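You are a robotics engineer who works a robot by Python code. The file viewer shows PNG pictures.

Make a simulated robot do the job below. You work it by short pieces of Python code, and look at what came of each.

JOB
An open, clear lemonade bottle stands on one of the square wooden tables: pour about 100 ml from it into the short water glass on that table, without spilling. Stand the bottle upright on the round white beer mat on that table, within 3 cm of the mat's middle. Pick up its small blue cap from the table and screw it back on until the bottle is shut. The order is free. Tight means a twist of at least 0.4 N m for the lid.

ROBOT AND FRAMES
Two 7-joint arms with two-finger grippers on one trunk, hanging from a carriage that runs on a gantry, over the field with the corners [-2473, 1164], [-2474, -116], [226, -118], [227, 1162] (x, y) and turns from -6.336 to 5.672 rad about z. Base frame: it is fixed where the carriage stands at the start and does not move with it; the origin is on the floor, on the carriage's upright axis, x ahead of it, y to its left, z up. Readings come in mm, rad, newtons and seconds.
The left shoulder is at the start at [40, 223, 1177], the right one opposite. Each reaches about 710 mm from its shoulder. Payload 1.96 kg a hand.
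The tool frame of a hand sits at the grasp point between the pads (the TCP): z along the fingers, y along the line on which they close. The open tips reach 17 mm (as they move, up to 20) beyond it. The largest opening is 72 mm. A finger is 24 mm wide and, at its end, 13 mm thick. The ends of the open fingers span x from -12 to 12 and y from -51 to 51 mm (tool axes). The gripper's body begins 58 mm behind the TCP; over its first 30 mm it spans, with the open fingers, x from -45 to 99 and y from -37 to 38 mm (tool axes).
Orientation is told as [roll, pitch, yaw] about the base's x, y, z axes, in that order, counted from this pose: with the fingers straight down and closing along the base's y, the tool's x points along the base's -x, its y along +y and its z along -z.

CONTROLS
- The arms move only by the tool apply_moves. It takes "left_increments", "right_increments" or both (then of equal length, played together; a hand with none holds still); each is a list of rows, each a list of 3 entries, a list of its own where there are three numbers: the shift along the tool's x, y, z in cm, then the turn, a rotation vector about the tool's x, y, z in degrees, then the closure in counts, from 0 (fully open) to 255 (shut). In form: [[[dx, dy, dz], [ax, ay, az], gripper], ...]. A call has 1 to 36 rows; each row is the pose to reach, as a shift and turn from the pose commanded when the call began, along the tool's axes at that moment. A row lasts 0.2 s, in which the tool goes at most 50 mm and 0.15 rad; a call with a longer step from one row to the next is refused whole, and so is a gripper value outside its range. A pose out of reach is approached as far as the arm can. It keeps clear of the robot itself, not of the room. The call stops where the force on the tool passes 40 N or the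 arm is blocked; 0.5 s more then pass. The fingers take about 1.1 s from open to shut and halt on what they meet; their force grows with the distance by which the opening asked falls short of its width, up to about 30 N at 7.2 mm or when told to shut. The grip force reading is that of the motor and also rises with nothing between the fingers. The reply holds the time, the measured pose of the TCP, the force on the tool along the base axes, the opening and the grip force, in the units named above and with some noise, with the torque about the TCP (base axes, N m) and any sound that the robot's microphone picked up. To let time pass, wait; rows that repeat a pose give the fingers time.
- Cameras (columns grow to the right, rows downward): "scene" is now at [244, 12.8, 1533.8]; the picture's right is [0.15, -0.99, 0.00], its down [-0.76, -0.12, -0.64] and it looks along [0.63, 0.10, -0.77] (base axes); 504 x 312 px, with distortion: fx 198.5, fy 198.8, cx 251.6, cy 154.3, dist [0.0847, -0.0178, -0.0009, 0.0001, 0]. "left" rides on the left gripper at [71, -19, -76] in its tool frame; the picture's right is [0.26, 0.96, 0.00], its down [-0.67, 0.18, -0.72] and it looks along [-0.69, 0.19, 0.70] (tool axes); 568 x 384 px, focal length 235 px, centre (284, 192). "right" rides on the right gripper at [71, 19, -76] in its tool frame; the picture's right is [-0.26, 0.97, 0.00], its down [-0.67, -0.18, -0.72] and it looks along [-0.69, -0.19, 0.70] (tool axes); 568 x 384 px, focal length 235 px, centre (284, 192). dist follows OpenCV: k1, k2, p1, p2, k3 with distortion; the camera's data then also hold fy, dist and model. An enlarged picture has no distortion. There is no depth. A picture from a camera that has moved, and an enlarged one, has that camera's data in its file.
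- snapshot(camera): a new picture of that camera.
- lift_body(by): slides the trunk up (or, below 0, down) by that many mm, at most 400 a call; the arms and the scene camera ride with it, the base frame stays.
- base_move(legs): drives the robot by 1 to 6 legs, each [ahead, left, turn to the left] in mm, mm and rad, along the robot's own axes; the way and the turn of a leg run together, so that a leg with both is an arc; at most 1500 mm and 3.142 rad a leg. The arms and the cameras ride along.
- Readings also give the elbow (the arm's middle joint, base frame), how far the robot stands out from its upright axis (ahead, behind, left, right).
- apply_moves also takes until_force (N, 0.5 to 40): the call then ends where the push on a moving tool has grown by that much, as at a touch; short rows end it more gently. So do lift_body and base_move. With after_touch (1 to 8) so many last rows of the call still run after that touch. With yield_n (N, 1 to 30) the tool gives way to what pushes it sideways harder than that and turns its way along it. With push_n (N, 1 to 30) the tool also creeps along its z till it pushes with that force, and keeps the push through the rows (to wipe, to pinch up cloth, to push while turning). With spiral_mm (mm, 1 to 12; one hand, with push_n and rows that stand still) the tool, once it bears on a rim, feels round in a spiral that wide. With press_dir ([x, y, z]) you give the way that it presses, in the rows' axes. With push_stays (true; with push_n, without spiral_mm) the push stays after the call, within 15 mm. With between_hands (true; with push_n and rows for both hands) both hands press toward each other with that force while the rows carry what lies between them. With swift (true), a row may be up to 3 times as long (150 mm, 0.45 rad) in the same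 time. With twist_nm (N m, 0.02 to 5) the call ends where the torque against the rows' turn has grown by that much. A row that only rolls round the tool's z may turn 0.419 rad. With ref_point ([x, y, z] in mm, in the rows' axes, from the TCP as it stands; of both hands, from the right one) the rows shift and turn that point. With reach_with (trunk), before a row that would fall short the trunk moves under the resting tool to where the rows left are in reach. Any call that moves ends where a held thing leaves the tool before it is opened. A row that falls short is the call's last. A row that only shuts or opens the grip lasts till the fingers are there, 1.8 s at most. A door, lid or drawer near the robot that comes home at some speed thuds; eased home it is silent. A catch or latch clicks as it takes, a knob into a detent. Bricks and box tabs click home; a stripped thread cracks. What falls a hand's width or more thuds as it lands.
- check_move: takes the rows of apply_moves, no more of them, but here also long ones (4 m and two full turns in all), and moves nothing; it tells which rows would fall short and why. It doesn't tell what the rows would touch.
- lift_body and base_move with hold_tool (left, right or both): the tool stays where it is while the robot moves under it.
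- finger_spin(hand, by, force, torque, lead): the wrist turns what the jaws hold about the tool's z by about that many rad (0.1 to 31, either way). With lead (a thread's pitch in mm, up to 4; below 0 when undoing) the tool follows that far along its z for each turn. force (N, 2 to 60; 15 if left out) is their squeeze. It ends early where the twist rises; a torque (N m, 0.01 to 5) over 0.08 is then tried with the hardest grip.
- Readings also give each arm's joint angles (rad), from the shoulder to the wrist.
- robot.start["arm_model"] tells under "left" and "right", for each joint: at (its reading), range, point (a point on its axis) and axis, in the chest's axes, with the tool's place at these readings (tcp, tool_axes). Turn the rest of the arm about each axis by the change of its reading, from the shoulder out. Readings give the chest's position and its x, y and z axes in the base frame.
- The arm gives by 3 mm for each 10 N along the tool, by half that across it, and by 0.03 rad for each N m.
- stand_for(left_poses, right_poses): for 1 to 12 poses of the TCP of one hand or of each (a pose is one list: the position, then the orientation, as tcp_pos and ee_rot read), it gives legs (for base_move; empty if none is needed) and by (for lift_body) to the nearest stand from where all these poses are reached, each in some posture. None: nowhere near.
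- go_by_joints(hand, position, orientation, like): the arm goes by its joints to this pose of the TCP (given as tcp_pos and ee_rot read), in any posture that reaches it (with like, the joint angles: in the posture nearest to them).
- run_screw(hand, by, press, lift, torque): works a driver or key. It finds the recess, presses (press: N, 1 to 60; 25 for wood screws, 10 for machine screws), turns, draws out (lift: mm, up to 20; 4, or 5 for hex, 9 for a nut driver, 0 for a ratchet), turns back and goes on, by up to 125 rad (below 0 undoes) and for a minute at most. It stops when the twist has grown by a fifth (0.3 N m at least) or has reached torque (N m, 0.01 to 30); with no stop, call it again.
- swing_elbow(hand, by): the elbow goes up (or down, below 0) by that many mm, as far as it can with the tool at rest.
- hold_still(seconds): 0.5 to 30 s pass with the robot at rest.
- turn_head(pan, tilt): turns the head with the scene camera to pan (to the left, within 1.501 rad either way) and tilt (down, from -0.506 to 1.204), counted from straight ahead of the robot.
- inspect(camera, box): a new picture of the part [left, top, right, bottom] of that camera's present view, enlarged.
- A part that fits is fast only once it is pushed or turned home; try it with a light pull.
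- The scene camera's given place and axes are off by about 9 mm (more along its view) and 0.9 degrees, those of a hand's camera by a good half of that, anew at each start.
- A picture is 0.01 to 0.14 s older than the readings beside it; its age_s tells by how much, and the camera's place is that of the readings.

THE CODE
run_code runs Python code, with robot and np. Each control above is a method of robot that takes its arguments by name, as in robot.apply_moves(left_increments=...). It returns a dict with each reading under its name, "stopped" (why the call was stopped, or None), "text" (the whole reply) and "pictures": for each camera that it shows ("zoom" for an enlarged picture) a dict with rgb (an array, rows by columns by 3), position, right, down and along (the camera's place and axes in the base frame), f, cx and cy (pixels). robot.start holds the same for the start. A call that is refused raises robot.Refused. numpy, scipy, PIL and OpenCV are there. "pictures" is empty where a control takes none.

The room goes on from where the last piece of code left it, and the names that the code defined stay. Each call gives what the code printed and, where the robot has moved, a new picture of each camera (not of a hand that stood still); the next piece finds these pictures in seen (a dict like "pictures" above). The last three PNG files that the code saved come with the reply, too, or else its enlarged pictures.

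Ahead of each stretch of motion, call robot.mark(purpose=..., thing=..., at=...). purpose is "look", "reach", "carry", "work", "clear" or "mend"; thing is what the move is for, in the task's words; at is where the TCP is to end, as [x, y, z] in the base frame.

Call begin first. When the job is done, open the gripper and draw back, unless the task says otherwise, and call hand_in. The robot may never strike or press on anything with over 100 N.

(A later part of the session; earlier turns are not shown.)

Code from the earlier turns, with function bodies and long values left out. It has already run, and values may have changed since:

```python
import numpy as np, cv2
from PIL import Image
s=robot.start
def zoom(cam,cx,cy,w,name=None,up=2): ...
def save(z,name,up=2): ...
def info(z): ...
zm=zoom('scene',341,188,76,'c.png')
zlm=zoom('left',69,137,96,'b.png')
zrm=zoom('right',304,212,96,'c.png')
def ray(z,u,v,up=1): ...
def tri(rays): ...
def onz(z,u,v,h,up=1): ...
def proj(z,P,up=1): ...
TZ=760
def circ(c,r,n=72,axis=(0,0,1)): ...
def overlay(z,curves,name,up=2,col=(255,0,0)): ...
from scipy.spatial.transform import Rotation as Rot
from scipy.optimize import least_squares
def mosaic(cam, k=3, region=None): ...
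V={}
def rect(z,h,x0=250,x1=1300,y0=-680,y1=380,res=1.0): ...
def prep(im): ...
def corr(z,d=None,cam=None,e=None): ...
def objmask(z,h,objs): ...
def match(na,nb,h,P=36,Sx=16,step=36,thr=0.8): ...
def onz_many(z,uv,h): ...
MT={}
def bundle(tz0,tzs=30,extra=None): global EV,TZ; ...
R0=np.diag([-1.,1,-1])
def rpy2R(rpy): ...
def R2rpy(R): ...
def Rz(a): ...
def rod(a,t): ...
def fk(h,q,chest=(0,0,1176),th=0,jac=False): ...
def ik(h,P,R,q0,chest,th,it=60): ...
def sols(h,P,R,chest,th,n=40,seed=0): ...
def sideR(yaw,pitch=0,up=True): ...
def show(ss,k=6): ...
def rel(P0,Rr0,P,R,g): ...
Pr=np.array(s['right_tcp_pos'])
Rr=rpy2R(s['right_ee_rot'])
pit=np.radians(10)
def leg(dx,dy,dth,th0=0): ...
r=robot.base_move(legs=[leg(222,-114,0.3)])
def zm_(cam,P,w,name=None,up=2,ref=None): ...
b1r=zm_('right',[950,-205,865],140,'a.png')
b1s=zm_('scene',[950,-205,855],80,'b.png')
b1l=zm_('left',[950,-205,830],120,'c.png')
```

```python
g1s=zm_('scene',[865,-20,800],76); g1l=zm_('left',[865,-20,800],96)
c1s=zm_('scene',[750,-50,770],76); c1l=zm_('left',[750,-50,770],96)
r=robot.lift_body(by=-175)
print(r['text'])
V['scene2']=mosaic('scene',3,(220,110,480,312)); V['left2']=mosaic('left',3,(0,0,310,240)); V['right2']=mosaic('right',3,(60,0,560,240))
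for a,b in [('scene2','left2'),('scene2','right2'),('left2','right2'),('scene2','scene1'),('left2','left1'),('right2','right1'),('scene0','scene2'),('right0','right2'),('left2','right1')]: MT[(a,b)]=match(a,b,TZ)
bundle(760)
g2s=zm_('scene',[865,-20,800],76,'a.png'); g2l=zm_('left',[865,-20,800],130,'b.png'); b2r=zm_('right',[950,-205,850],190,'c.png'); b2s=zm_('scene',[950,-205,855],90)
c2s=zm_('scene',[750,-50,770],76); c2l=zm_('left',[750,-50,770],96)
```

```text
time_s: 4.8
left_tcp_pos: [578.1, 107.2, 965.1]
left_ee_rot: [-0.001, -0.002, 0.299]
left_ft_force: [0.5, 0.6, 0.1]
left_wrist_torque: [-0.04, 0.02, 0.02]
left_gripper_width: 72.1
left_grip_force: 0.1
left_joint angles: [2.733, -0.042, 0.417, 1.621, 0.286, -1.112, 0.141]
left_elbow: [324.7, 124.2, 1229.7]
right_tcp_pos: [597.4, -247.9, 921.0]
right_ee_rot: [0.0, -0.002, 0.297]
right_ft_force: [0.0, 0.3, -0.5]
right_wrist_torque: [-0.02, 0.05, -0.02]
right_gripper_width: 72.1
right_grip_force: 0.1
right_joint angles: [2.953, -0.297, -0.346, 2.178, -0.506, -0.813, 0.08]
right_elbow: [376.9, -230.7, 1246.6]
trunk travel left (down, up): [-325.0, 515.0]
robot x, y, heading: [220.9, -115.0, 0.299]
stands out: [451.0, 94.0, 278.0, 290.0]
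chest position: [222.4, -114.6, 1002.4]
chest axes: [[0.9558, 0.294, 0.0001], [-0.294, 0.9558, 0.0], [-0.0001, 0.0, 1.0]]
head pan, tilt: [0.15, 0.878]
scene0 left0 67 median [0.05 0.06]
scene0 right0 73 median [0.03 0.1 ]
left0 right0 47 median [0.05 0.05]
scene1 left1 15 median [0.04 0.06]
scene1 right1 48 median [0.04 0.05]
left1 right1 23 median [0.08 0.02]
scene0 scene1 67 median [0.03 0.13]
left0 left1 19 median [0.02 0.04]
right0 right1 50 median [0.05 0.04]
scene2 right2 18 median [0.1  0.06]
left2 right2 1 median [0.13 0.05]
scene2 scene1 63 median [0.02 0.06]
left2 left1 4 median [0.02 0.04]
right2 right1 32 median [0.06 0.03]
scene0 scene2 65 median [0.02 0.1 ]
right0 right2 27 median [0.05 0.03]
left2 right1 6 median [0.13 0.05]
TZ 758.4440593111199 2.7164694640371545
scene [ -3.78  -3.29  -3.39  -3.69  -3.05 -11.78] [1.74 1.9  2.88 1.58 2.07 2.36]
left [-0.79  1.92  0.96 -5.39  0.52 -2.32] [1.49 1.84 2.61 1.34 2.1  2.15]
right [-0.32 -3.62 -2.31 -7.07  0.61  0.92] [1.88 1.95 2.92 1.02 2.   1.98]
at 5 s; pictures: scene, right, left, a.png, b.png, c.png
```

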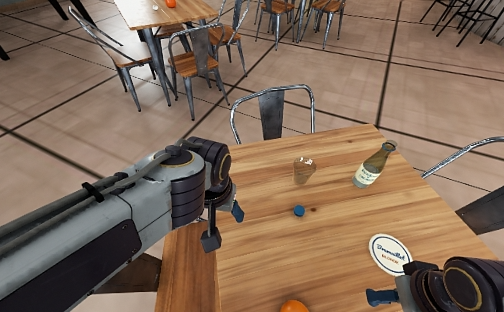

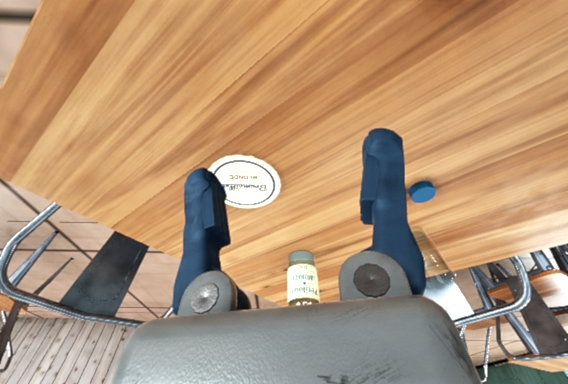

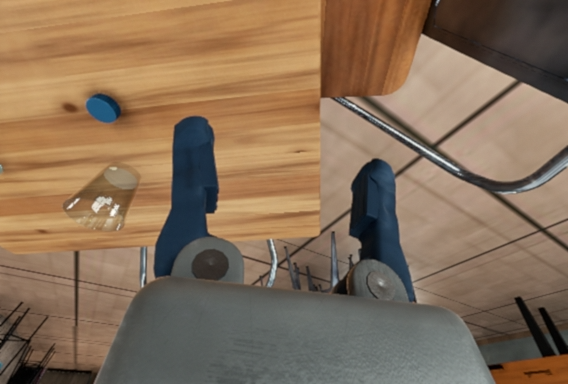

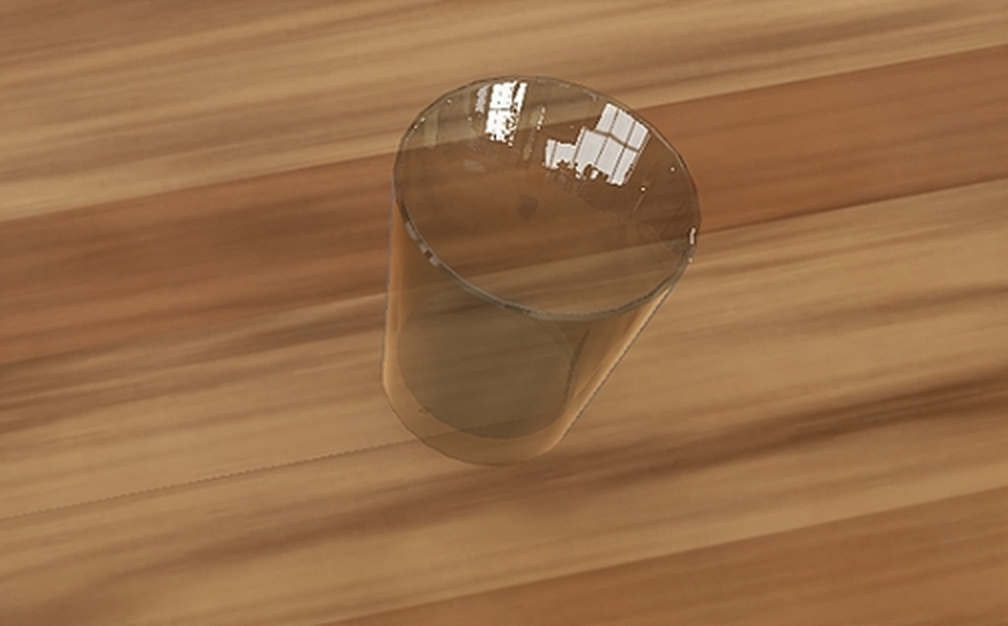

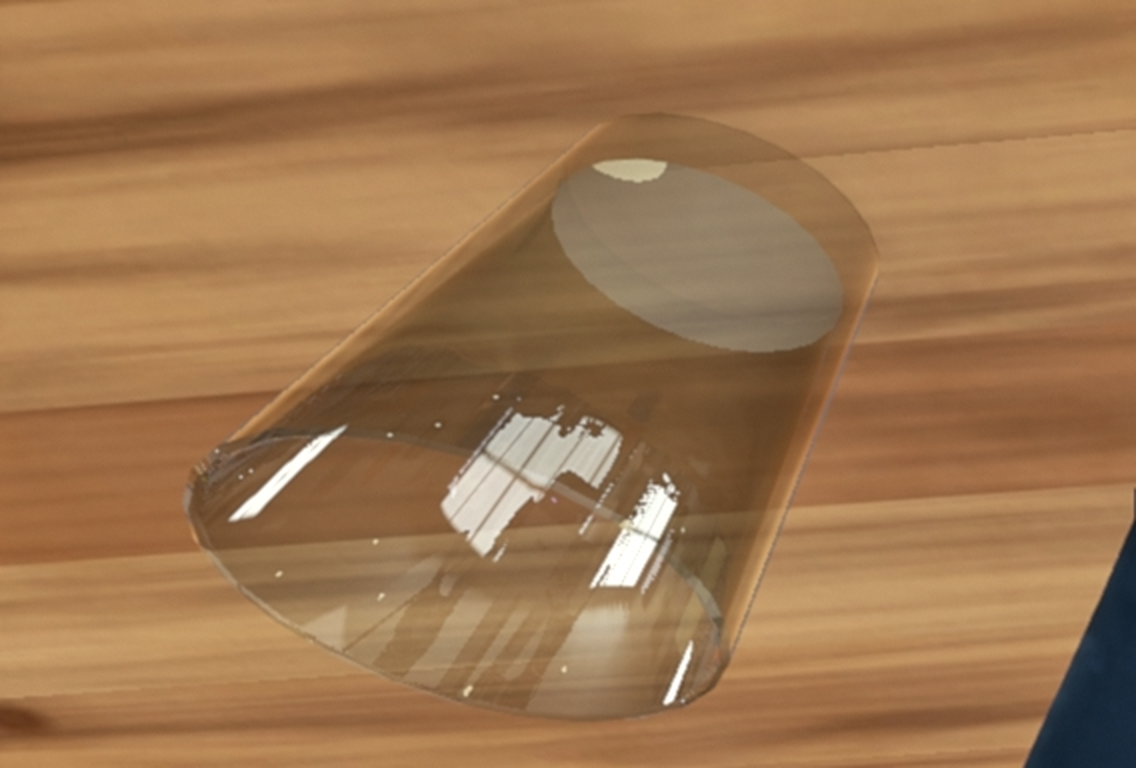

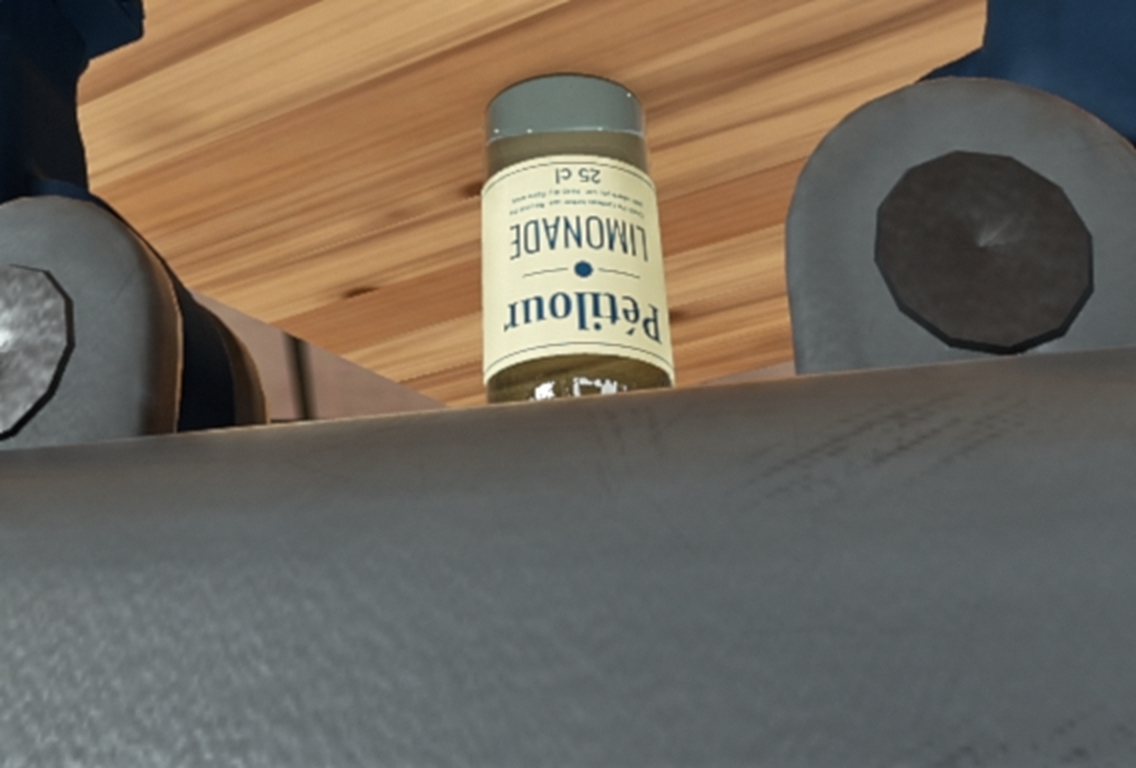

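```python
def cres(z,pts,x,y,h,rad,up=2):
    zc=corr(z); return np.array([np.linalg.norm(onz(zc,u,v,h,up)[:2]-[x,y])-rad for u,v in pts])
rim_s=[(394,178),(410,125),(450,92),(520,75),(600,93),(660,133),(700,210),(690,262),(650,303),(570,320),(500,306),(430,263),(402,220)]
rim_l=[(184,500),(205,553),(260,608),(350,662),(470,703),(590,719),(690,706),(728,660),(718,600),(300,427),(220,447)]
bot_s=[(383,385),(400,422),(440,452),(500,466),(545,455)]
bot_l=[(610,120),(650,113),(720,124),(790,152),(850,200),(877,250)]
inn_l=[(552,210),(570,175),(630,158),(700,168),(780,205),(830,255),(843,300),(820,340),(760,352),(680,337),(600,292),(562,248)]
inn_s=[(398,355),(420,405),(460,432),(505,440),(550,428),(572,390)]
def f(p):
    x,y,hr,rr,hb,rb,hi,ri=p
    return np.concatenate([cres(g2s,rim_s,x,y,hr,rr),cres(g2l,rim_l,x,y,hr,rr),cres(g2s,bot_s,x,y,hb,rb),cres(g2l,bot_l,x,y,hb,rb),cres(g2l,inn_l,x,y,hi,ri),cres(g2s,inn_s,x,y,hi,ri)])
so=least_squares(f,[865,-20,845,36,758,26,765,23]); GL=so.x; print('glass',GL,np.std(so.fun))
# bottle
bb_r=[(484,105),(500,84),(530,67),(565,61),(600,65),(630,80),(648,102)]
bb_s=[(321,425),(330,462),(360,495),(400,514),(440,517)]
bb_l=[(440,98),(490,104),(560,129),(630,177),(675,227),(692,280)]
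top_r=[(545,700),(560,718),(600,728),(638,717),(654,695),(600,668)]
top_s=[(604,100),(612,82),(640,74),(680,85),(705,108),(714,135),(703,156),(678,161),(640,148),(614,125)]
lt_r=[(480,345),(495,320),(530,300),(580,292),(630,298),(665,318),(678,338)]
lt_s=[(412,290),(420,322),(450,358),(500,386),(550,393),(575,387)]
lt_l=[(50,315),(110,307),(190,324),(280,371),(360,437),(400,488),(410,522)]
liq_r=[(500,318),(530,336),(578,344),(625,336),(657,315)]
liq_s=[(420,275),(455,264),(500,273),(545,303),(570,340),(575,370)]
liq_l=[(131,315),(150,360),(210,418),(280,465),(350,495),(402,504)]
def f(p):
    x,y,hb,rb,ht,rt,hl,rl,hq,rq=p
    return np.concatenate([cres(z,pt,x,y,h,rr) for z,pt,h,rr in [(b1r,bb_r,hb,rb),(b1s,bb_s,hb,rb),(b1l,bb_l,hb,rb),(b1r,top_r,ht,rt),(b1s,top_s,ht,rt),(b1r,lt_r,hl,rl),(b1s,lt_s,hl,rl),(b1l,lt_l,hl,rl),(b1r,liq_r,hq,rq),(b1s,liq_s,hq,rq),(b1l,liq_l,hq,rq)]])
so=least_squares(f,[950,-205,758,27,945,13,840,28,825,25]); BT=so.x; print('bottle',BT,np.std(so.fun))
def sil(z,pts,xy,up=2):
    out=[]
    for u,v in pts:
        o,d=ray(corr(z),u,v,up); t=np.dot(xy-o[:2],d[:2])/np.dot(d[:2],d[:2]); p=o+t*d
        out.append((p[2]-TZ,np.cross(d[:2]/np.linalg.norm(d[:2]),p[:2]-xy)))
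    return np.array(out).T
print(sil(b1r,[(481,130),(478,190),(483,350),(488,385),(502,435),(520,490),(539,550),(543,610),(545,690),(531,648)],BT[:2]))
print(sil(b1r,[(655,130),(662,185),(679,345),(677,375),(668,425),(656,485),(643,550),(647,610),(654,690),(662,645)],BT[:2]))
x,y,hb,rb,ht,rt,hl,rl,hq,rq=BT
cs=[circ([x,y,h],rr,50) for h,rr in [(hb,rb),(ht,rt),(hl,rl),(hq,rq)]]
overlay(corr(b2s),cs,'a.png'); save(c2l,'b.png'); save(c2s,'c.png')
```

```text
glass [872.27 -13.95 841.66  36.97 757.04  26.27 766.59  23.99] 0.31033598200208873
bottle [ 957.52 -201.49  759.17   26.66  954.66   14.03  849.96   28.56  826.45   27.81] 0.7334371122827167
[[  4.72  29.84  90.08 102.09 118.61 136.03 154.19 171.45 193.19 181.92]
 [-26.42 -27.6  -26.72 -25.45 -21.82 -17.31 -12.79 -12.31 -12.53 -15.67]]
[[  8.94  31.83  91.79 101.87 117.94 136.4  155.51 172.66 194.31 182.54]
 [ 28.14  28.58  28.82  27.43  23.66  19.01  14.22  14.05  14.24  17.1 ]]
at 5 s; pictures: a.png, b.png, c.png
```

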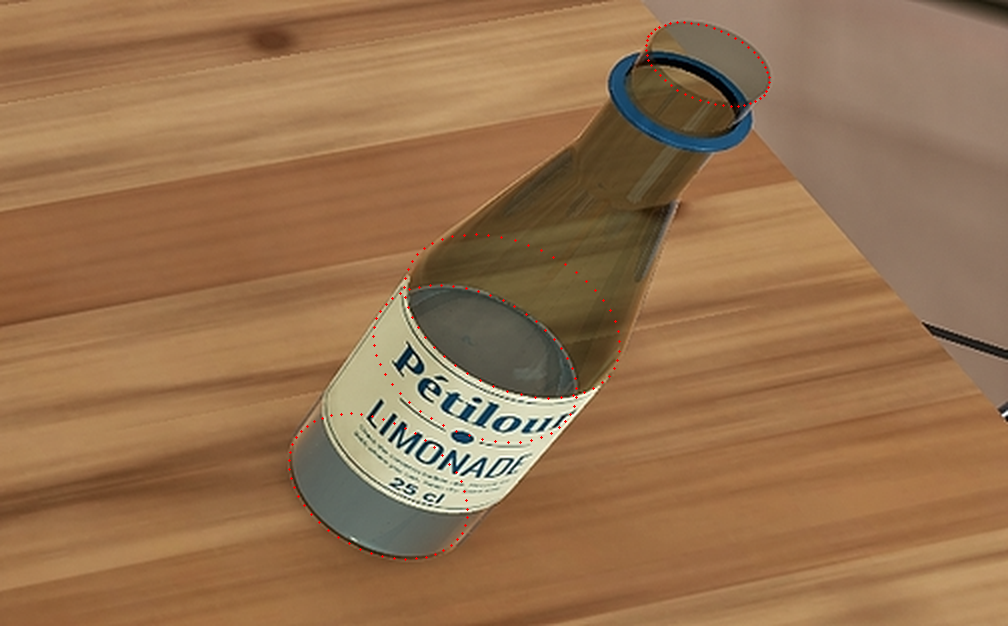

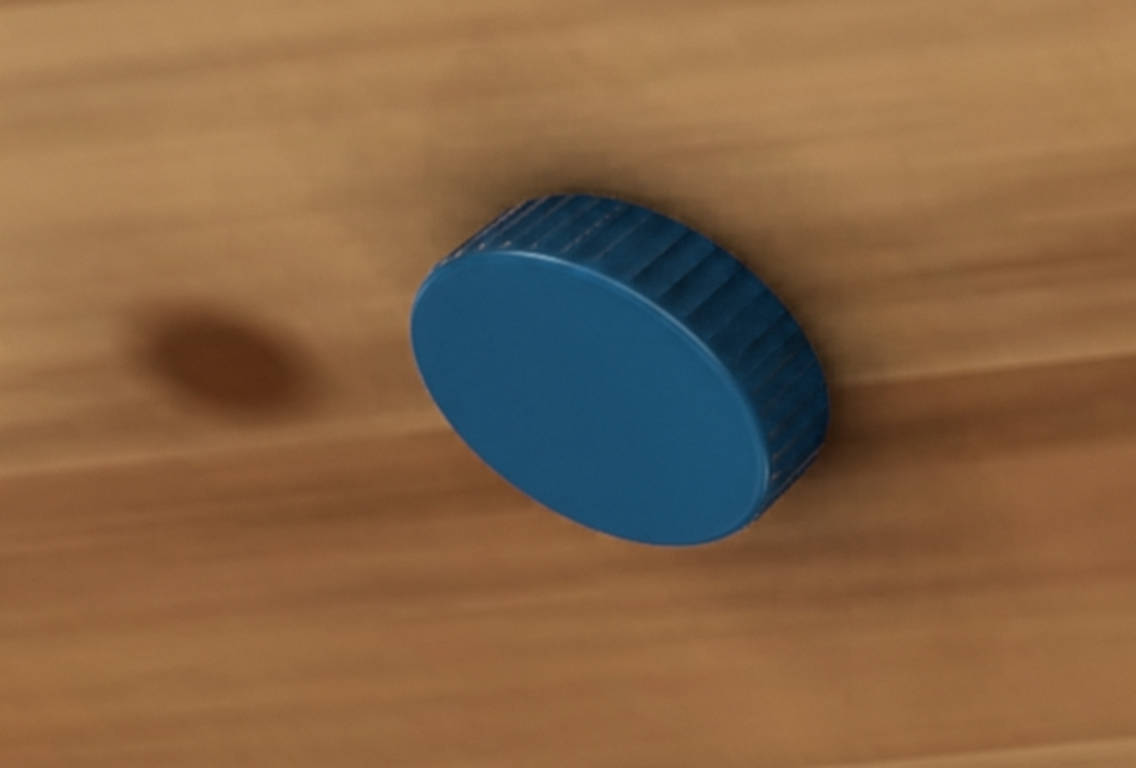

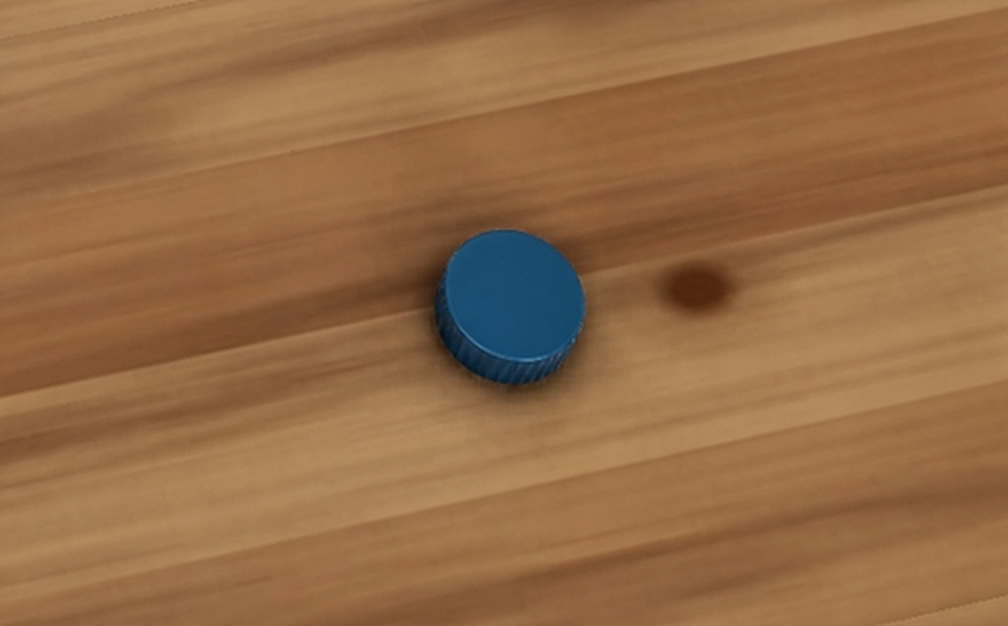

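```python
def toolcam(z,hand):
    sg=1 if hand=='right' else -1
    p0=s['pictures'][hand]; Rt=rpy2R(s[hand+'_ee_rot'])
    o=dict(z); o.update(position=np.array([71,19.*sg,-76]),right=np.array([-0.2622*sg,0.965,0]),down=np.array([-0.6745,-0.1833*sg,-0.7152]),along=np.array([-0.6902,-0.1875*sg,0.699])); o['cam']=hand
    return corr(o)
def toolview(z,hand,xp,name,sc=7):
    zc=toolcam(z,hand)
    zs=np.arange(35,-75,-1/sc); ys=np.arange(-70,70,1/sc); Z,Y=np.meshgrid(zs,ys,indexing='ij')
    uv=proj(zc,np.stack([np.full(Z.size,xp),Y.ravel(),Z.ravel()],1)).reshape(*Z.shape,2).astype(np.float32)
    im=cv2.remap(z['rgb'],uv[...,0],uv[...,1],cv2.INTER_LINEAR); im=(255*(im/255.)**0.6).astype(np.uint8)
    for y in range(-60,70,10):
        for zz in range(-70,40,10): cv2.circle(im,(int((y+70)*sc),int((35-zz)*sc)),4 if y==0 and zz==0 else 2,(255,0,0),-1)
    Image.fromarray(im).save(name)
toolview(V['right0'],'right',8,'a.png')
# remaining volume against tilt
hh=np.arange(3.5,195,1.0); rin=np.interp(hh,[0,92,102,119,136,155,195],[27.5,27.6,26.4,22.7,18.2,13.4,13.3])-1.5
def remain(phi):
    c,sn=np.cos(phi),np.sin(phi); lv=195*c-rin[-1]*sn
    u=np.clip((lv-hh*c)/sn/rin,-1,1); return np.sum(rin**2*(np.pi/2+np.arcsin(u)+u*np.sqrt(1-u*u)))/1000
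print('full',np.sum(np.pi*rin**2)/1000,'now',np.sum(np.pi*rin[hh<70]**2)/1000)
print([(a,round(remain(np.radians(a)))) for a in range(66,100,2)])
ct_l=[(411,325),(425,385),(470,448),(540,503),(620,538),(680,546),(740,530),(768,478),(745,390),(680,320),(600,273),(520,251),(455,260)]
cb_l=[(540,198),(580,193),(650,208),(730,252),(795,315),(828,390),(826,430)]
ct_s=[(445,280),(460,243),(505,229),(555,248),(584,300),(572,340),(525,361),(470,338)]
cb_s=[(435,315),(450,352),(480,376),(515,384),(550,374)]
def f(p):
    x,y,h0,h1,r0,r1=p
    return np.concatenate([cres(c2l,ct_l,x,y,h1,r1),cres(c2s,ct_s,x,y,h1,r1),cres(c2l,cb_l,x,y,h0,r0),cres(c2s,cb_s,x,y,h0,r0)])
so=least_squares(f,[750,-50,758,772,16,16]); CP=so.x; print('cap',CP,np.std(so.fun))
zm['cam']='scene'; zlm['cam']='left'; zrm['cam']='right'
def f(p): return np.concatenate([cres(zm,[(347,265),(662,350),(460,177),(545,445),(400,385),(610,240)],p[0],p[1],TZ+2,p[2]),cres(zrm,[(342,400),(783,385),(560,531),(570,252)],p[0],p[1],TZ+2,p[2])])
MAT=least_squares(f,[745,-300,50]).x; print('mat',MAT)
```

```text
full 287.8652747861052 now 142.72368201438118
[(66, 275), (68, 273), (70, 269), (72, 263), (74, 254), (76, 242), (78, 226), (80, 202), (82, 174), (84, 144), (86, 113), (88, 83), (90, 55), (92, 30), (94, 11), (96, 2), (98, 0)]
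cap [756.44 -46.86 756.16 769.32  16.42  16.35] 0.16771035954441554
mat [ 754.45 -300.1    51.99]
at 5 s; pictures: a.png
```

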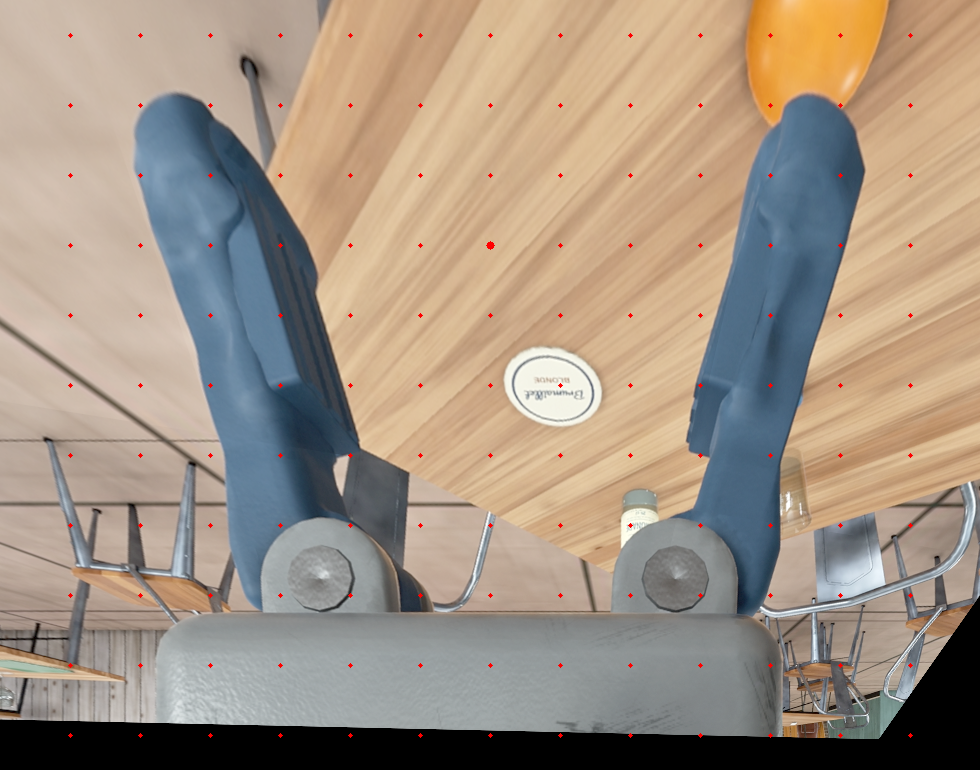

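```python
last=r
sn=robot.snapshot(camera='right'); print(sn.keys(), sn['text'])
def pose(h,r=None):
    r=r or last; return np.array(r[h+'_tcp_pos'],float), rpy2R(r[h+'_ee_rot'])
def ease(n,a=0.2):
    t=np.arange(1,n+1)/n; v=1/(1-a)
    return np.where(t<a,v*t*t/(2*a),np.where(t>1-a,1-v*(1-t)**2/(2*a),v*(t-a/2)))
def sm(t): t=np.clip(t,0,1); return t*t*(3-2*t)
def mkrows(h,poses,g,base=None):
    P0,Rr0=base or pose(h); gs=g if hasattr(g,'__len__') else [g]*len(poses)
    return [rel(P0,Rr0,P,R,gg) for (P,R),gg in zip(poses,gs)]
def steps(h,poses):
    ps=[pose(h)]+list(poses)
    return max(np.linalg.norm(a[0]-b[0]) for a,b in zip(ps,ps[1:])), max(Rot.from_matrix(a[1].T@b[1]).magnitude() for a,b in zip(ps,ps[1:]))
def Ry(a): return Rot.from_rotvec([0,a,0]).as_matrix()
YAW=0.22; fw=np.array([np.cos(YAW),np.sin(YAW),0])
TZ=757.5
GP=np.array([957.5,-201.3,TZ+78])
P0,Rr0=pose('right'); P1=GP-85*fw+[0,0,6]
poses=[]
for t in ease(30,0.15):
    P=P0+(P1-P0)*t; P[2]=P0[2]+(P1[2]-P0[2])*t**2
    poses.append((P,Rz(0.297+(YAW-0.297)*t)@Ry(-np.pi/2*t)@R0@Rz(np.pi*t)))
print(steps('right',poses), poses[-1][1]-sideR(YAW))
rows=mkrows('right',poses,0)
print([np.round(x[1]) for x in rows[-5:]])
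c=robot.check_move(right_increments=rows); print(c.keys(),c['text'])
```

```text
dict_keys(['stopped', 'text', 'taken', 'pictures']) taken
(np.float64(12.203939374715535), 0.14037916219906615) [[ 0.  0. -0.]
 [ 0.  0.  0.]
 [ 0.  0. -0.]]
[array([-115.,  -17.,  129.]), array([-121.,  -12.,  130.]), array([ 125.,    8., -129.]), array([ 125.,    6., -126.]), array([ 125.,    5., -125.])]
dict_keys(['stopped', 'text', 'right hand would fall short', 'pictures']) right hand would fall short: row 28 (row 28: the arm is stretched; short by 6.0 mm and 3.578 rad; another posture of the arm reaches the last pose; with reach_with the robot looks for a place from which the rows are in reach)
at 5 s; pictures: scene
```

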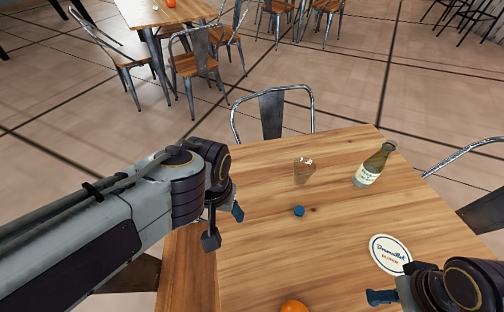

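```python
def mkrows(h,poses,g,base=None):
    P0,Rr0=base or pose(h); gs=g if hasattr(g,'__len__') else [g]*len(poses)
    rows=[rel(P0,Rr0,P,R,gg) for (P,R),gg in zip(poses,gs)]
    prev=np.zeros(3)
    for x in rows:
        v=np.array(x[1]); n=np.linalg.norm(v)
        if n>1e-6:
            w=v*(n-360)/n
            if np.linalg.norm(w-prev)<np.linalg.norm(v-prev): v=w
        x[1]=[float(a) for a in v]; prev=v
    return rows
rows=mkrows('right',poses,0)
print(robot.check_move(right_increments=rows)['text'])
RG=sideR(YAW); lf=np.array([-np.sin(YAW),np.cos(YAW),0])
ext=poses[1::2]+[(GP,RG),(GP+[0,0,40],RG)]+[(np.array([900,-140,870.]),rod(fw,-np.radians(a))@RG) for a in (45,95,45)]+[(np.array([750,-298,850.]),RG)]
print(robot.check_move(right_increments=mkrows('right',ext,0))['text'])
```

```text
every row is in reach
right hand would fall short: row 21 (row 21: joint 2, 7 at its end (1 is at the shoulder); short by 5.0 mm and 0.017 rad; another posture of the arm reaches the last pose; with reach_with the robot looks for a place from which the rows are in reach)
at 5 s; pictures: scene
```

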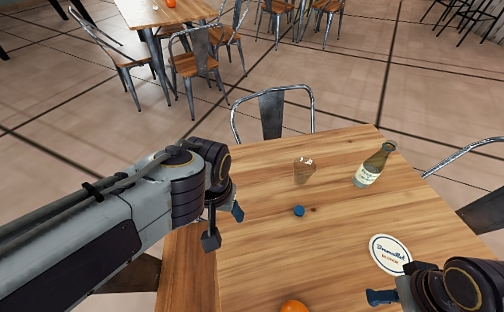

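```python
ch=np.array([222,-114.5,1002.]); th=0.2985
q0=np.array(last['right_joint angles']); print(fk('right',q0,ch,th)[0],pose('right')[0])
P1=GP-85*fw+[0,0,12]
ss=[x for x in sols('right',P1,RG,ch,th,80) if x[0][6]>0]; show(ss,10)
q1=min(ss,key=lambda x:abs(x[0][6]-1.75))[0]; print(q1)
body=np.array([[x,y,z] for x in (-45,99) for y in (-38,38) for z in (-58,-100)]+[[x,y,20] for x in (-12,12) for y in (-51,51)])
for t in np.linspace(0,1,11):
    P,R,pts=fk('right',q0+(q1-q0)*t,ch,th); W=P+body@R.T
    print(round(t,1),P.round(),R[:,2],'low',W[:,2].min().round(),'elbow',pts[3].round())
```

```text
[ 597.29 -248.61  921.49] [ 597.4 -247.9  921. ]
    [ 2.    0.13 -0.12  1.58 -0.21  1.15  3.  ] [ 571. -278. 1085.] 0.0
    [ 1.97  0.37  0.06  1.56 -0.52  1.08  2.47] [ 578. -335. 1070.] 0.53
    [ 1.87  0.57  0.3   1.54 -0.66  0.98  2.09] [ 577. -379. 1043.] 0.81
    [ 1.72  0.74  0.6   1.53 -0.7   0.87  1.79] [ 569. -412. 1009.] 0.76
    [ 1.19  0.91  1.43  1.54 -0.63  0.66  1.29] [ 541. -447.  930.] 0.83
    [ 1.17  0.91  1.45  1.54 -0.63  0.65  1.28] [ 540. -448.  928.] 0.84
    [ 1.01  0.9   1.68  1.55 -0.59  0.6   1.17] [ 531. -449.  908.] 0.88
    [ 0.68  0.8   2.2   1.56 -0.46  0.51  0.9 ] [ 507. -439.  858.] 0.36
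    [ 0.51  0.66  2.53  1.57 -0.35  0.45  0.7 ] [ 488. -419.  824.] 0.03
    [ 0.49  0.64  2.57  1.57 -0.33  0.44  0.67] [ 486. -416.  821.] 0.0
[ 1.72  0.74  0.6   1.53 -0.7   0.87  1.79]
0.0 [ 597. -249.  921.] [ 0. -0. -1.] low 901.0 elbow [ 376. -230. 1245.]
0.1 [ 620. -203.  893.] [ 0.03  0.16 -0.99] low 865.0 elbow [ 413. -243. 1238.]
0.2 [ 638. -155.  872.] [ 0.05  0.34 -0.94] low 835.0 elbow [ 449. -258. 1226.]
0.3 [ 654. -110.  860.] [ 0.08  0.53 -0.85] low 815.0 elbow [ 482. -273. 1208.]
0.4 [674. -73. 857.] [ 0.14  0.68 -0.72] low 806.0 elbow [ 511. -290. 1185.]
0.5 [699. -48. 861.] [ 0.24  0.8  -0.56] low 806.0 elbow [ 536. -307. 1159.]
0.6 [732. -41. 867.] [ 0.37  0.84 -0.39] low 814.0 elbow [ 555. -326. 1129.]
0.7 [771. -53. 872.] [ 0.54  0.81 -0.24] low 825.0 elbow [ 568. -346. 1098.]
0.8 [812. -88. 871.] [ 0.72  0.68 -0.12] low 821.0 elbow [ 574. -368. 1067.]
0.9 [ 849. -145.  863.] [ 0.87  0.48 -0.04] low 812.0 elbow [ 575. -390. 1037.]
1.0 [ 875. -220.  848.] [ 0.98  0.22 -0.  ] low 803.0 elbow [ 569. -412. 1009.]
at 5 s; pictures: none, as the robot has not moved
```

```python
def brief(r,hs=('left','right')):
    print('t',r.get('time_s'),'stopped',r['stopped'])
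    for h in hs: print(h,*[(k,r.get(h+'_'+k)) for k in ('tcp_pos','ee_rot','ft_force','wrist_torque','gripper_width','grip_force','joint angles','elbow')])
    print({k:v for k,v in r.items() if not k.startswith(('left_','right_')) and k not in ('text','pictures','stopped','time_s','chest axes','stands out','head pan, tilt')})
robot.mark(purpose='reach',thing='lemonade bottle',at=[float(a) for a in GP])
last=robot.apply_moves(right_increments=rows); print(last['text'])
```

```text
time_s: 11.4
left_tcp_pos: [577.9, 107.3, 964.7]
left_ee_rot: [-0.001, -0.002, 0.299]
left_ft_force: [0.9, -0.3, -0.7]
left_wrist_torque: [0.03, -0.03, 0.0]
left_gripper_width: 72.1
left_grip_force: 0.0
left_joint angles: [2.731, -0.042, 0.417, 1.623, 0.286, -1.108, 0.141]
left_elbow: [325.0, 127.0, 1231.0]
right_tcp_pos: [873.7, -220.1, 841.2]
right_ee_rot: [-0.636, 1.564, 2.728]
right_ft_force: [-0.1, -0.5, 0.2]
right_wrist_torque: [0.01, 0.02, 0.0]
right_gripper_width: 72.1
right_grip_force: 0.1
right_joint angles: [1.953, 0.353, 0.047, 1.548, -0.511, 1.084, 2.506]
right_elbow: [580.6, -331.5, 1069.9]
right joints allow a turn about the tool's z of: [2.269, -6.283]
trunk travel left (down, up): [-325.0, 515.0]
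robot x, y, heading: [220.9, -115.0, 0.299]
stands out: [614.0, 94.0, 278.0, 369.0]
chest position: [222.3, -114.6, 1002.9]
chest axes: [[0.9558, 0.2941, 0.0], [-0.2941, 0.9558, 0.0], [0.0, 0.0, 1.0]]
head pan, tilt: [0.15, 0.878]
at 11 s; pictures: scene, right
```

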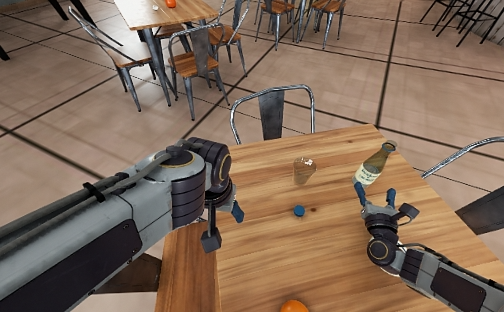

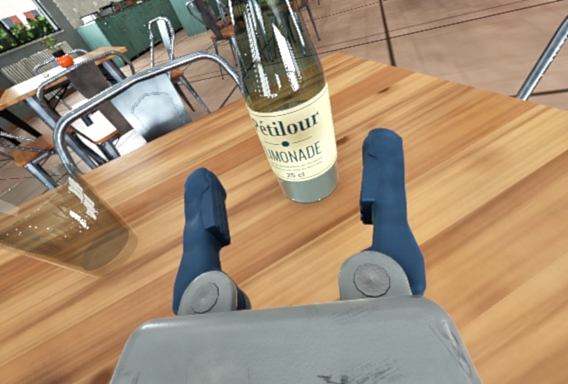

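```python
OBJ=[(957,-201,30,200),(872,-14,38,88),(756,-47,17,14)]
V['right3']=mosaic('right',3)
for a,b in [('right3','right1'),('right3','scene2'),('right3','scene0'),('right3','left1')]: MT[(a,b)]=match(a,b,TZ,P=26,step=26,Sx=12)
bundle(760)
print(pose('right'))
x,y,hb,rb,ht,rt,hl,rl,hq,rq=BT
b3r=zm_('right',[957,-201,815],260)
overlay(corr(b3r),[circ([x,y,h],rr,50) for h,rr in [(hb,rb),(hl,rl),(hq,rq)]],'a.png')
w=zm_('scene',[780,-240,840],150,'b.png')
```

```text
scene0 left0 67 median [0.05 0.06]
scene0 right0 73 median [0.04 0.1 ]
left0 right0 47 median [0.06 0.05]
scene1 left1 15 median [0.04 0.06]
scene1 right1 48 median [0.04 0.05]
left1 right1 23 median [0.09 0.02]
scene0 scene1 67 median [0.03 0.13]
left0 left1 19 median [0.02 0.04]
right0 right1 50 median [0.06 0.04]
scene2 right2 18 median [0.1  0.06]
left2 right2 1 median [0.12 0.06]
scene2 scene1 63 median [0.02 0.06]
left2 left1 4 median [0.02 0.04]
right2 right1 32 median [0.06 0.03]
scene0 scene2 65 median [0.02 0.1 ]
right0 right2 27 median [0.05 0.03]
left2 right1 6 median [0.14 0.05]
right3 right1 4 median [0.08 0.03]
right3 scene2 5 median [0.06 0.12]
right3 scene0 4 median [0.06 0.08]
right3 left1 1 median [0.65 0.06]
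TZ 759.2903543912366 2.060664920072607
scene [ -2.57  -3.79  -4.48  -3.45  -2.83 -11.78] [1.34 1.23 2.48 1.51 1.75 1.98]
left [-2.    2.45  0.05 -5.52  0.32 -2.31] [1.01 1.01 2.36 1.31 1.75 1.82]
right [-1.73 -2.64 -2.59 -7.35  0.51  0.86] [0.77 0.53 2.72 0.95 1.54 1.53]
(array([ 873.7, -220.1,  841.2]), array([[ 0.01,  0.22,  0.98],
       [-0.  , -0.98,  0.22],
       [ 1.  , -0.  , -0.01]]))
at 11 s; pictures: a.png, b.png
```

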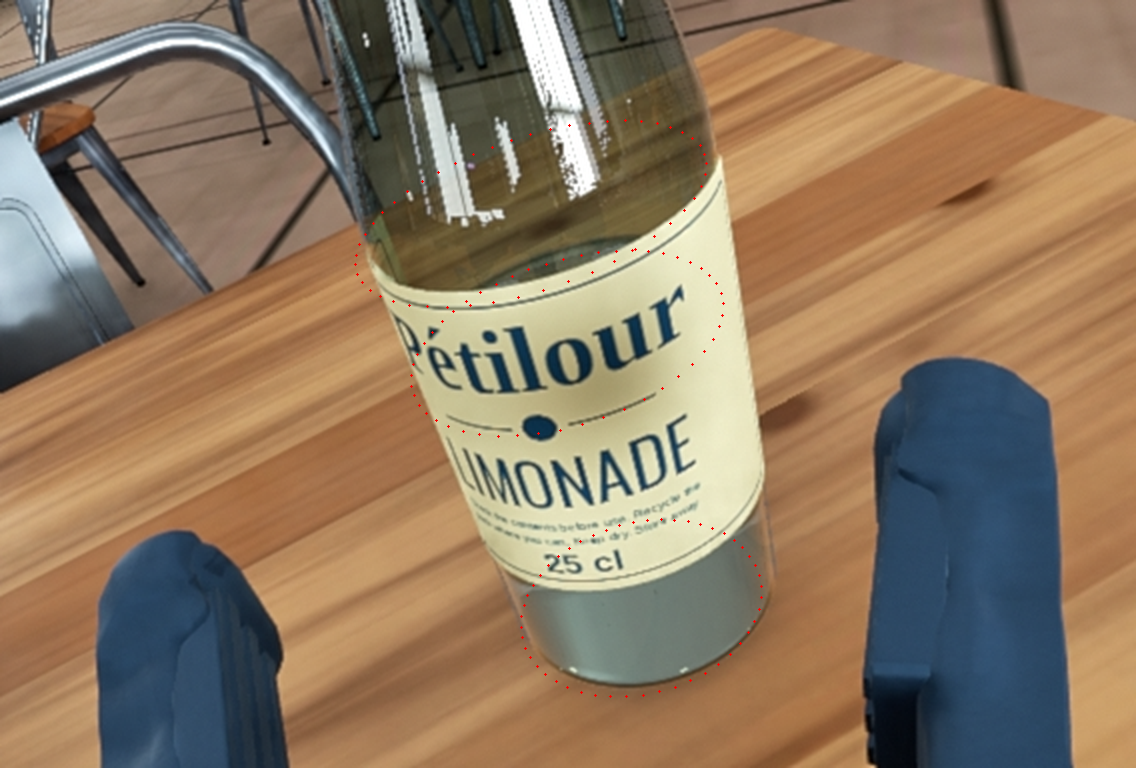

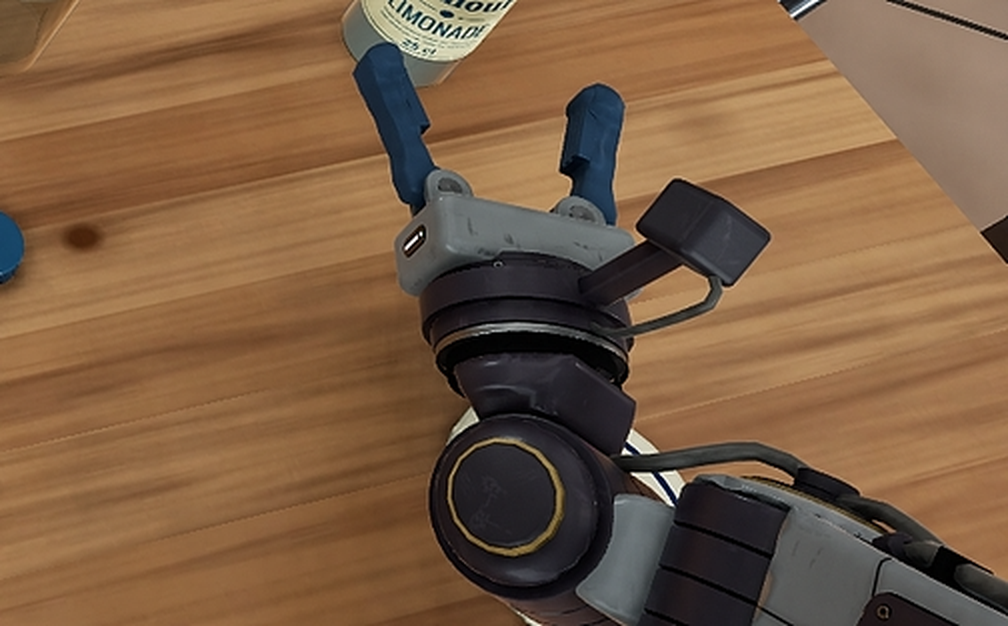

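```python
bb_3=[(535,650),(570,675),(625,686),(690,674),(740,645),(768,600)]
lt_3=[(380,268),(410,286),(460,291),(540,279),(620,251),(680,212),(715,170)]
liq_3=[(480,284),(520,262),(570,245),(620,238)]
def f(p):
    x,y,hb,rb,ht,rt,hl,rl,hq,rq=p
    return np.concatenate([cres(z,pt,x,y,h,rr)*(2 if z is b3r else 1) for z,pt,h,rr in [(b3r,bb_3,hb,rb),(b3r,lt_3,hl,rl),(b3r,liq_3,hq,rq),(b1r,bb_r,hb,rb),(b1s,bb_s,hb,rb),(b1l,bb_l,hb,rb),(b1r,top_r,ht,rt),(b1s,top_s,ht,rt),(b1r,lt_r,hl,rl),(b1s,lt_s,hl,rl),(b1l,lt_l,hl,rl),(b1r,liq_r,hq,rq),(b1s,liq_s,hq,rq),(b1l,liq_l,hq,rq)]])
so=least_squares(f,BT); BT=so.x; print('bottle',BT,np.std(so.fun))
print(sil(b3r,[(372,260),(440,440),(497,565),(722,165),(745,340),(765,490)],BT[:2]))
def f(p):
    x,y,hr,rr,hb,rb,hi,ri=p
    return np.concatenate([cres(g2s,rim_s,x,y,hr,rr),cres(g2l,rim_l,x,y,hr,rr),cres(g2s,bot_s,x,y,hb,rb),cres(g2l,bot_l,x,y,hb,rb),cres(g2l,inn_l,x,y,hi,ri),cres(g2s,inn_s,x,y,hi,ri)])
so=least_squares(f,GL); GL=so.x; print('glass',GL,np.std(so.fun))
overlay(corr(V['right3']),[circ([*GL[:2],GL[2]],GL[3]),circ([*GL[:2],GL[4]],GL[5])],'a.png',1)
def line(h,P1,R1,n,a=0.25,base=None):
    P0,Rr0=base or pose(h); w=Rot.from_matrix(Rr0.T@R1).as_rotvec()
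    return [(P0+(np.array(P1)-P0)*t,Rr0@Rot.from_rotvec(w*t).as_matrix()) for t in ease(n,a)]
GP=np.array([BT[0],BT[1],838.])+2*fw
assert np.linalg.norm(BT[:2]-[959,-202.5])<3
rows=mkrows('right',line('right',GP,RG,7),0)
print(robot.check_move(right_increments=rows)['text'])
last=robot.apply_moves(right_increments=rows); brief(last,['right']); print(GP,pose('right')[1].round(4).tolist())
```

```text
bottle [ 958.8  -203.11  760.42   26.98  955.24   14.07  851.1    28.66  828.94   26.2 ] 0.9221133486002905
[[ 91.64  56.71  24.31  89.09  58.32  24.3 ]
 [ 27.64  28.56  27.55 -28.99 -28.74 -28.52]]
glass [872.95 -15.24 842.6   37.   757.92  26.28 767.5   24.01] 0.3129411085443051
every row is in reach
t 13.3 stopped None
right ('tcp_pos', [961.7, -204.6, 838.5]) ('ee_rot', [1.049, 1.565, -1.87]) ('ft_force', [-0.4, -0.2, -0.3]) ('wrist_torque', [0.04, -0.05, 0.02]) ('gripper_width', 72.1) ('grip_force', 0.0) ('joint angles', [1.682, 0.328, 0.278, 0.932, -0.281, 0.731, 2.627]) ('elbow', [585.6, -315.5, 1004.5])
{"right joints allow a turn about the tool's z of": [2.269, -6.283], 'trunk travel left (down, up)': [-325.0, 515.0], 'robot x, y, heading': [220.8, -115.0, 0.299], 'chest position': [222.2, -114.6, 1002.9]}
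[ 960.76 -202.67  838.  ] [[0.0017, 0.2208, 0.9753], [0.0055, -0.9753, 0.2208], [1.0, 0.005, -0.0029]]
at 13 s; pictures: scene, right, a.png
```

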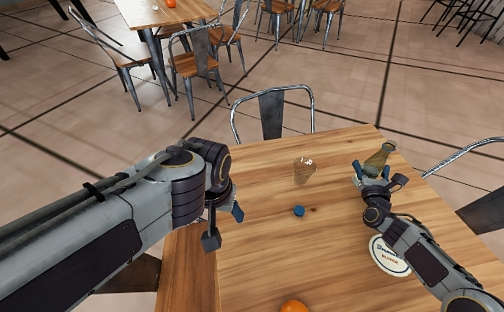

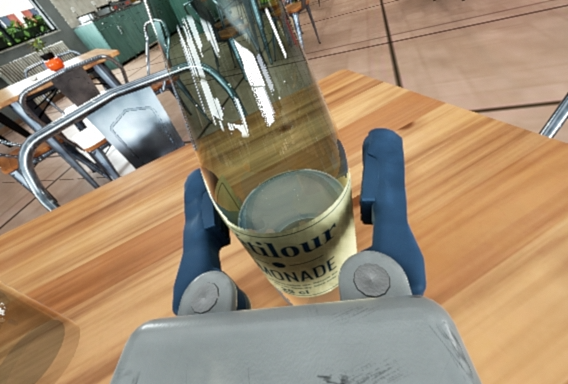

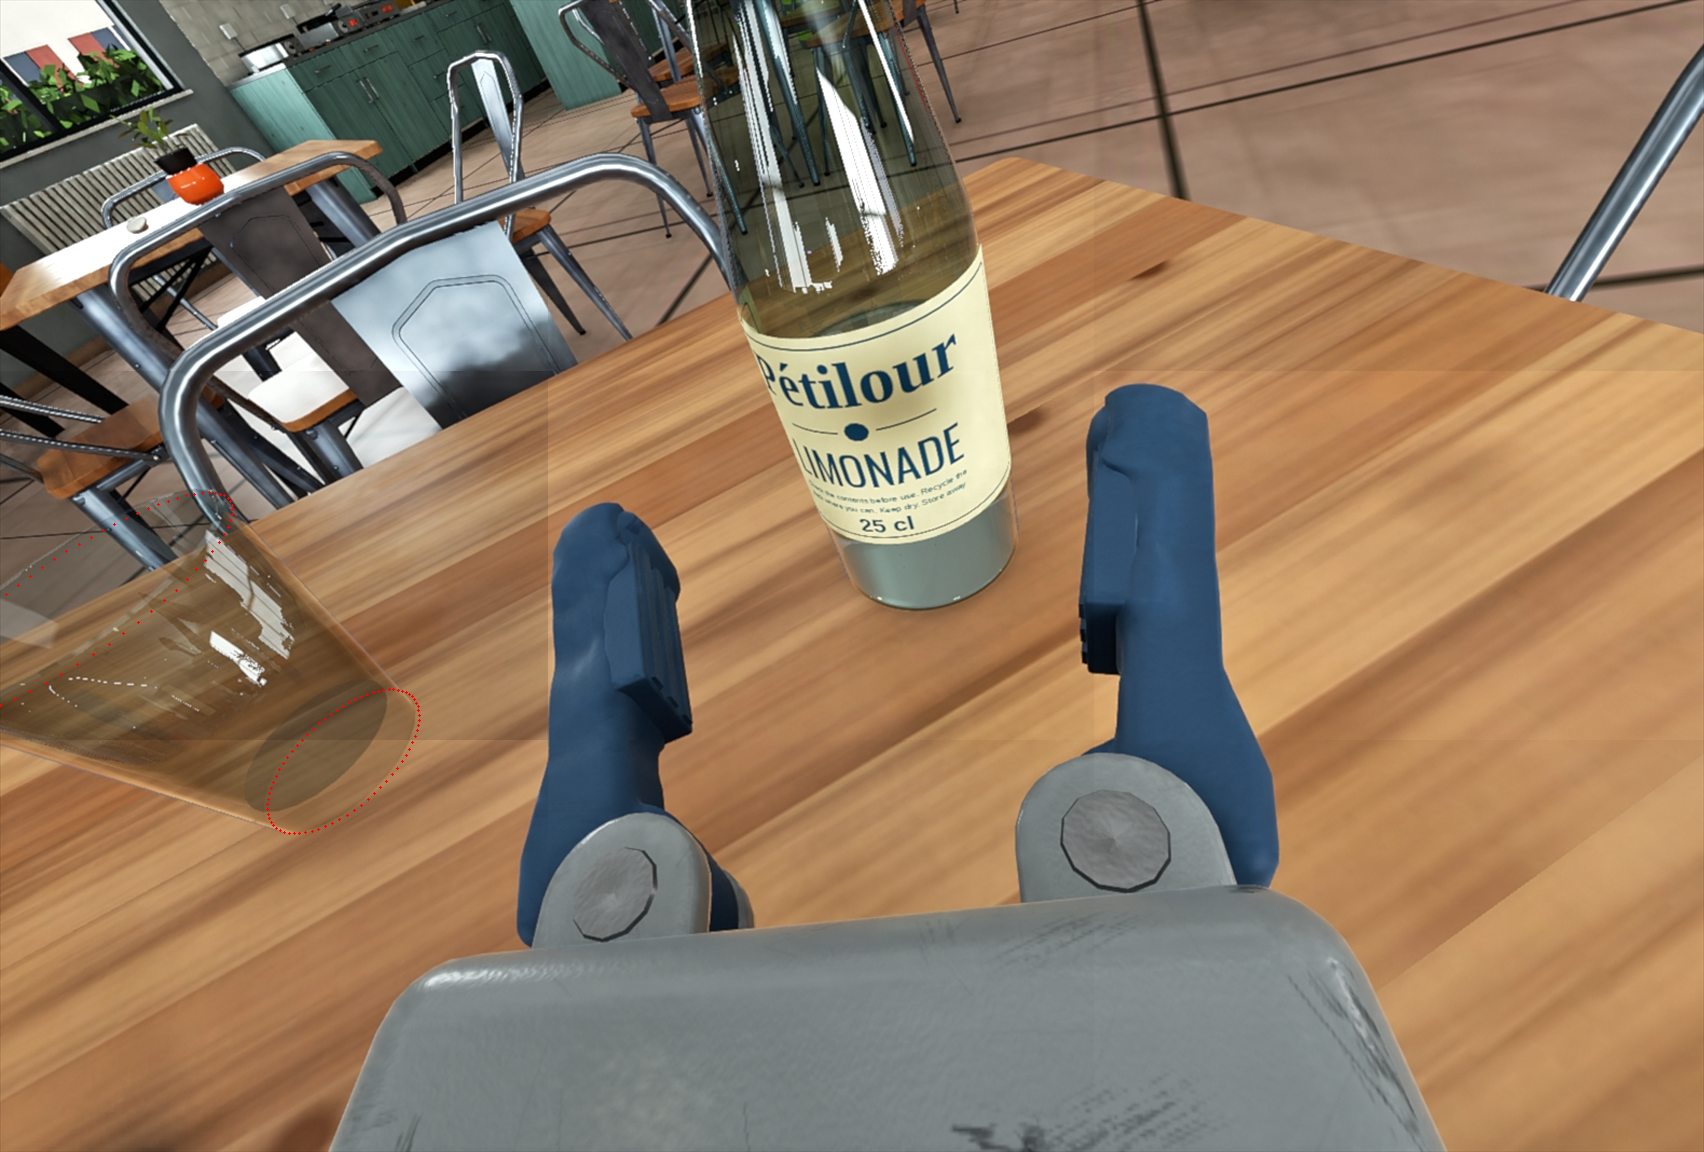

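```python
b4r=dict(zoom('right',295,220,290)); b4r['cam']='right'; b4r['cx']-=.5; b4r['cy']-=.5; save(b4r,'b.png')
toolview(b4r,'right',12.5,'a.png')
```

```text
at 13 s; pictures: b.png, a.png
```

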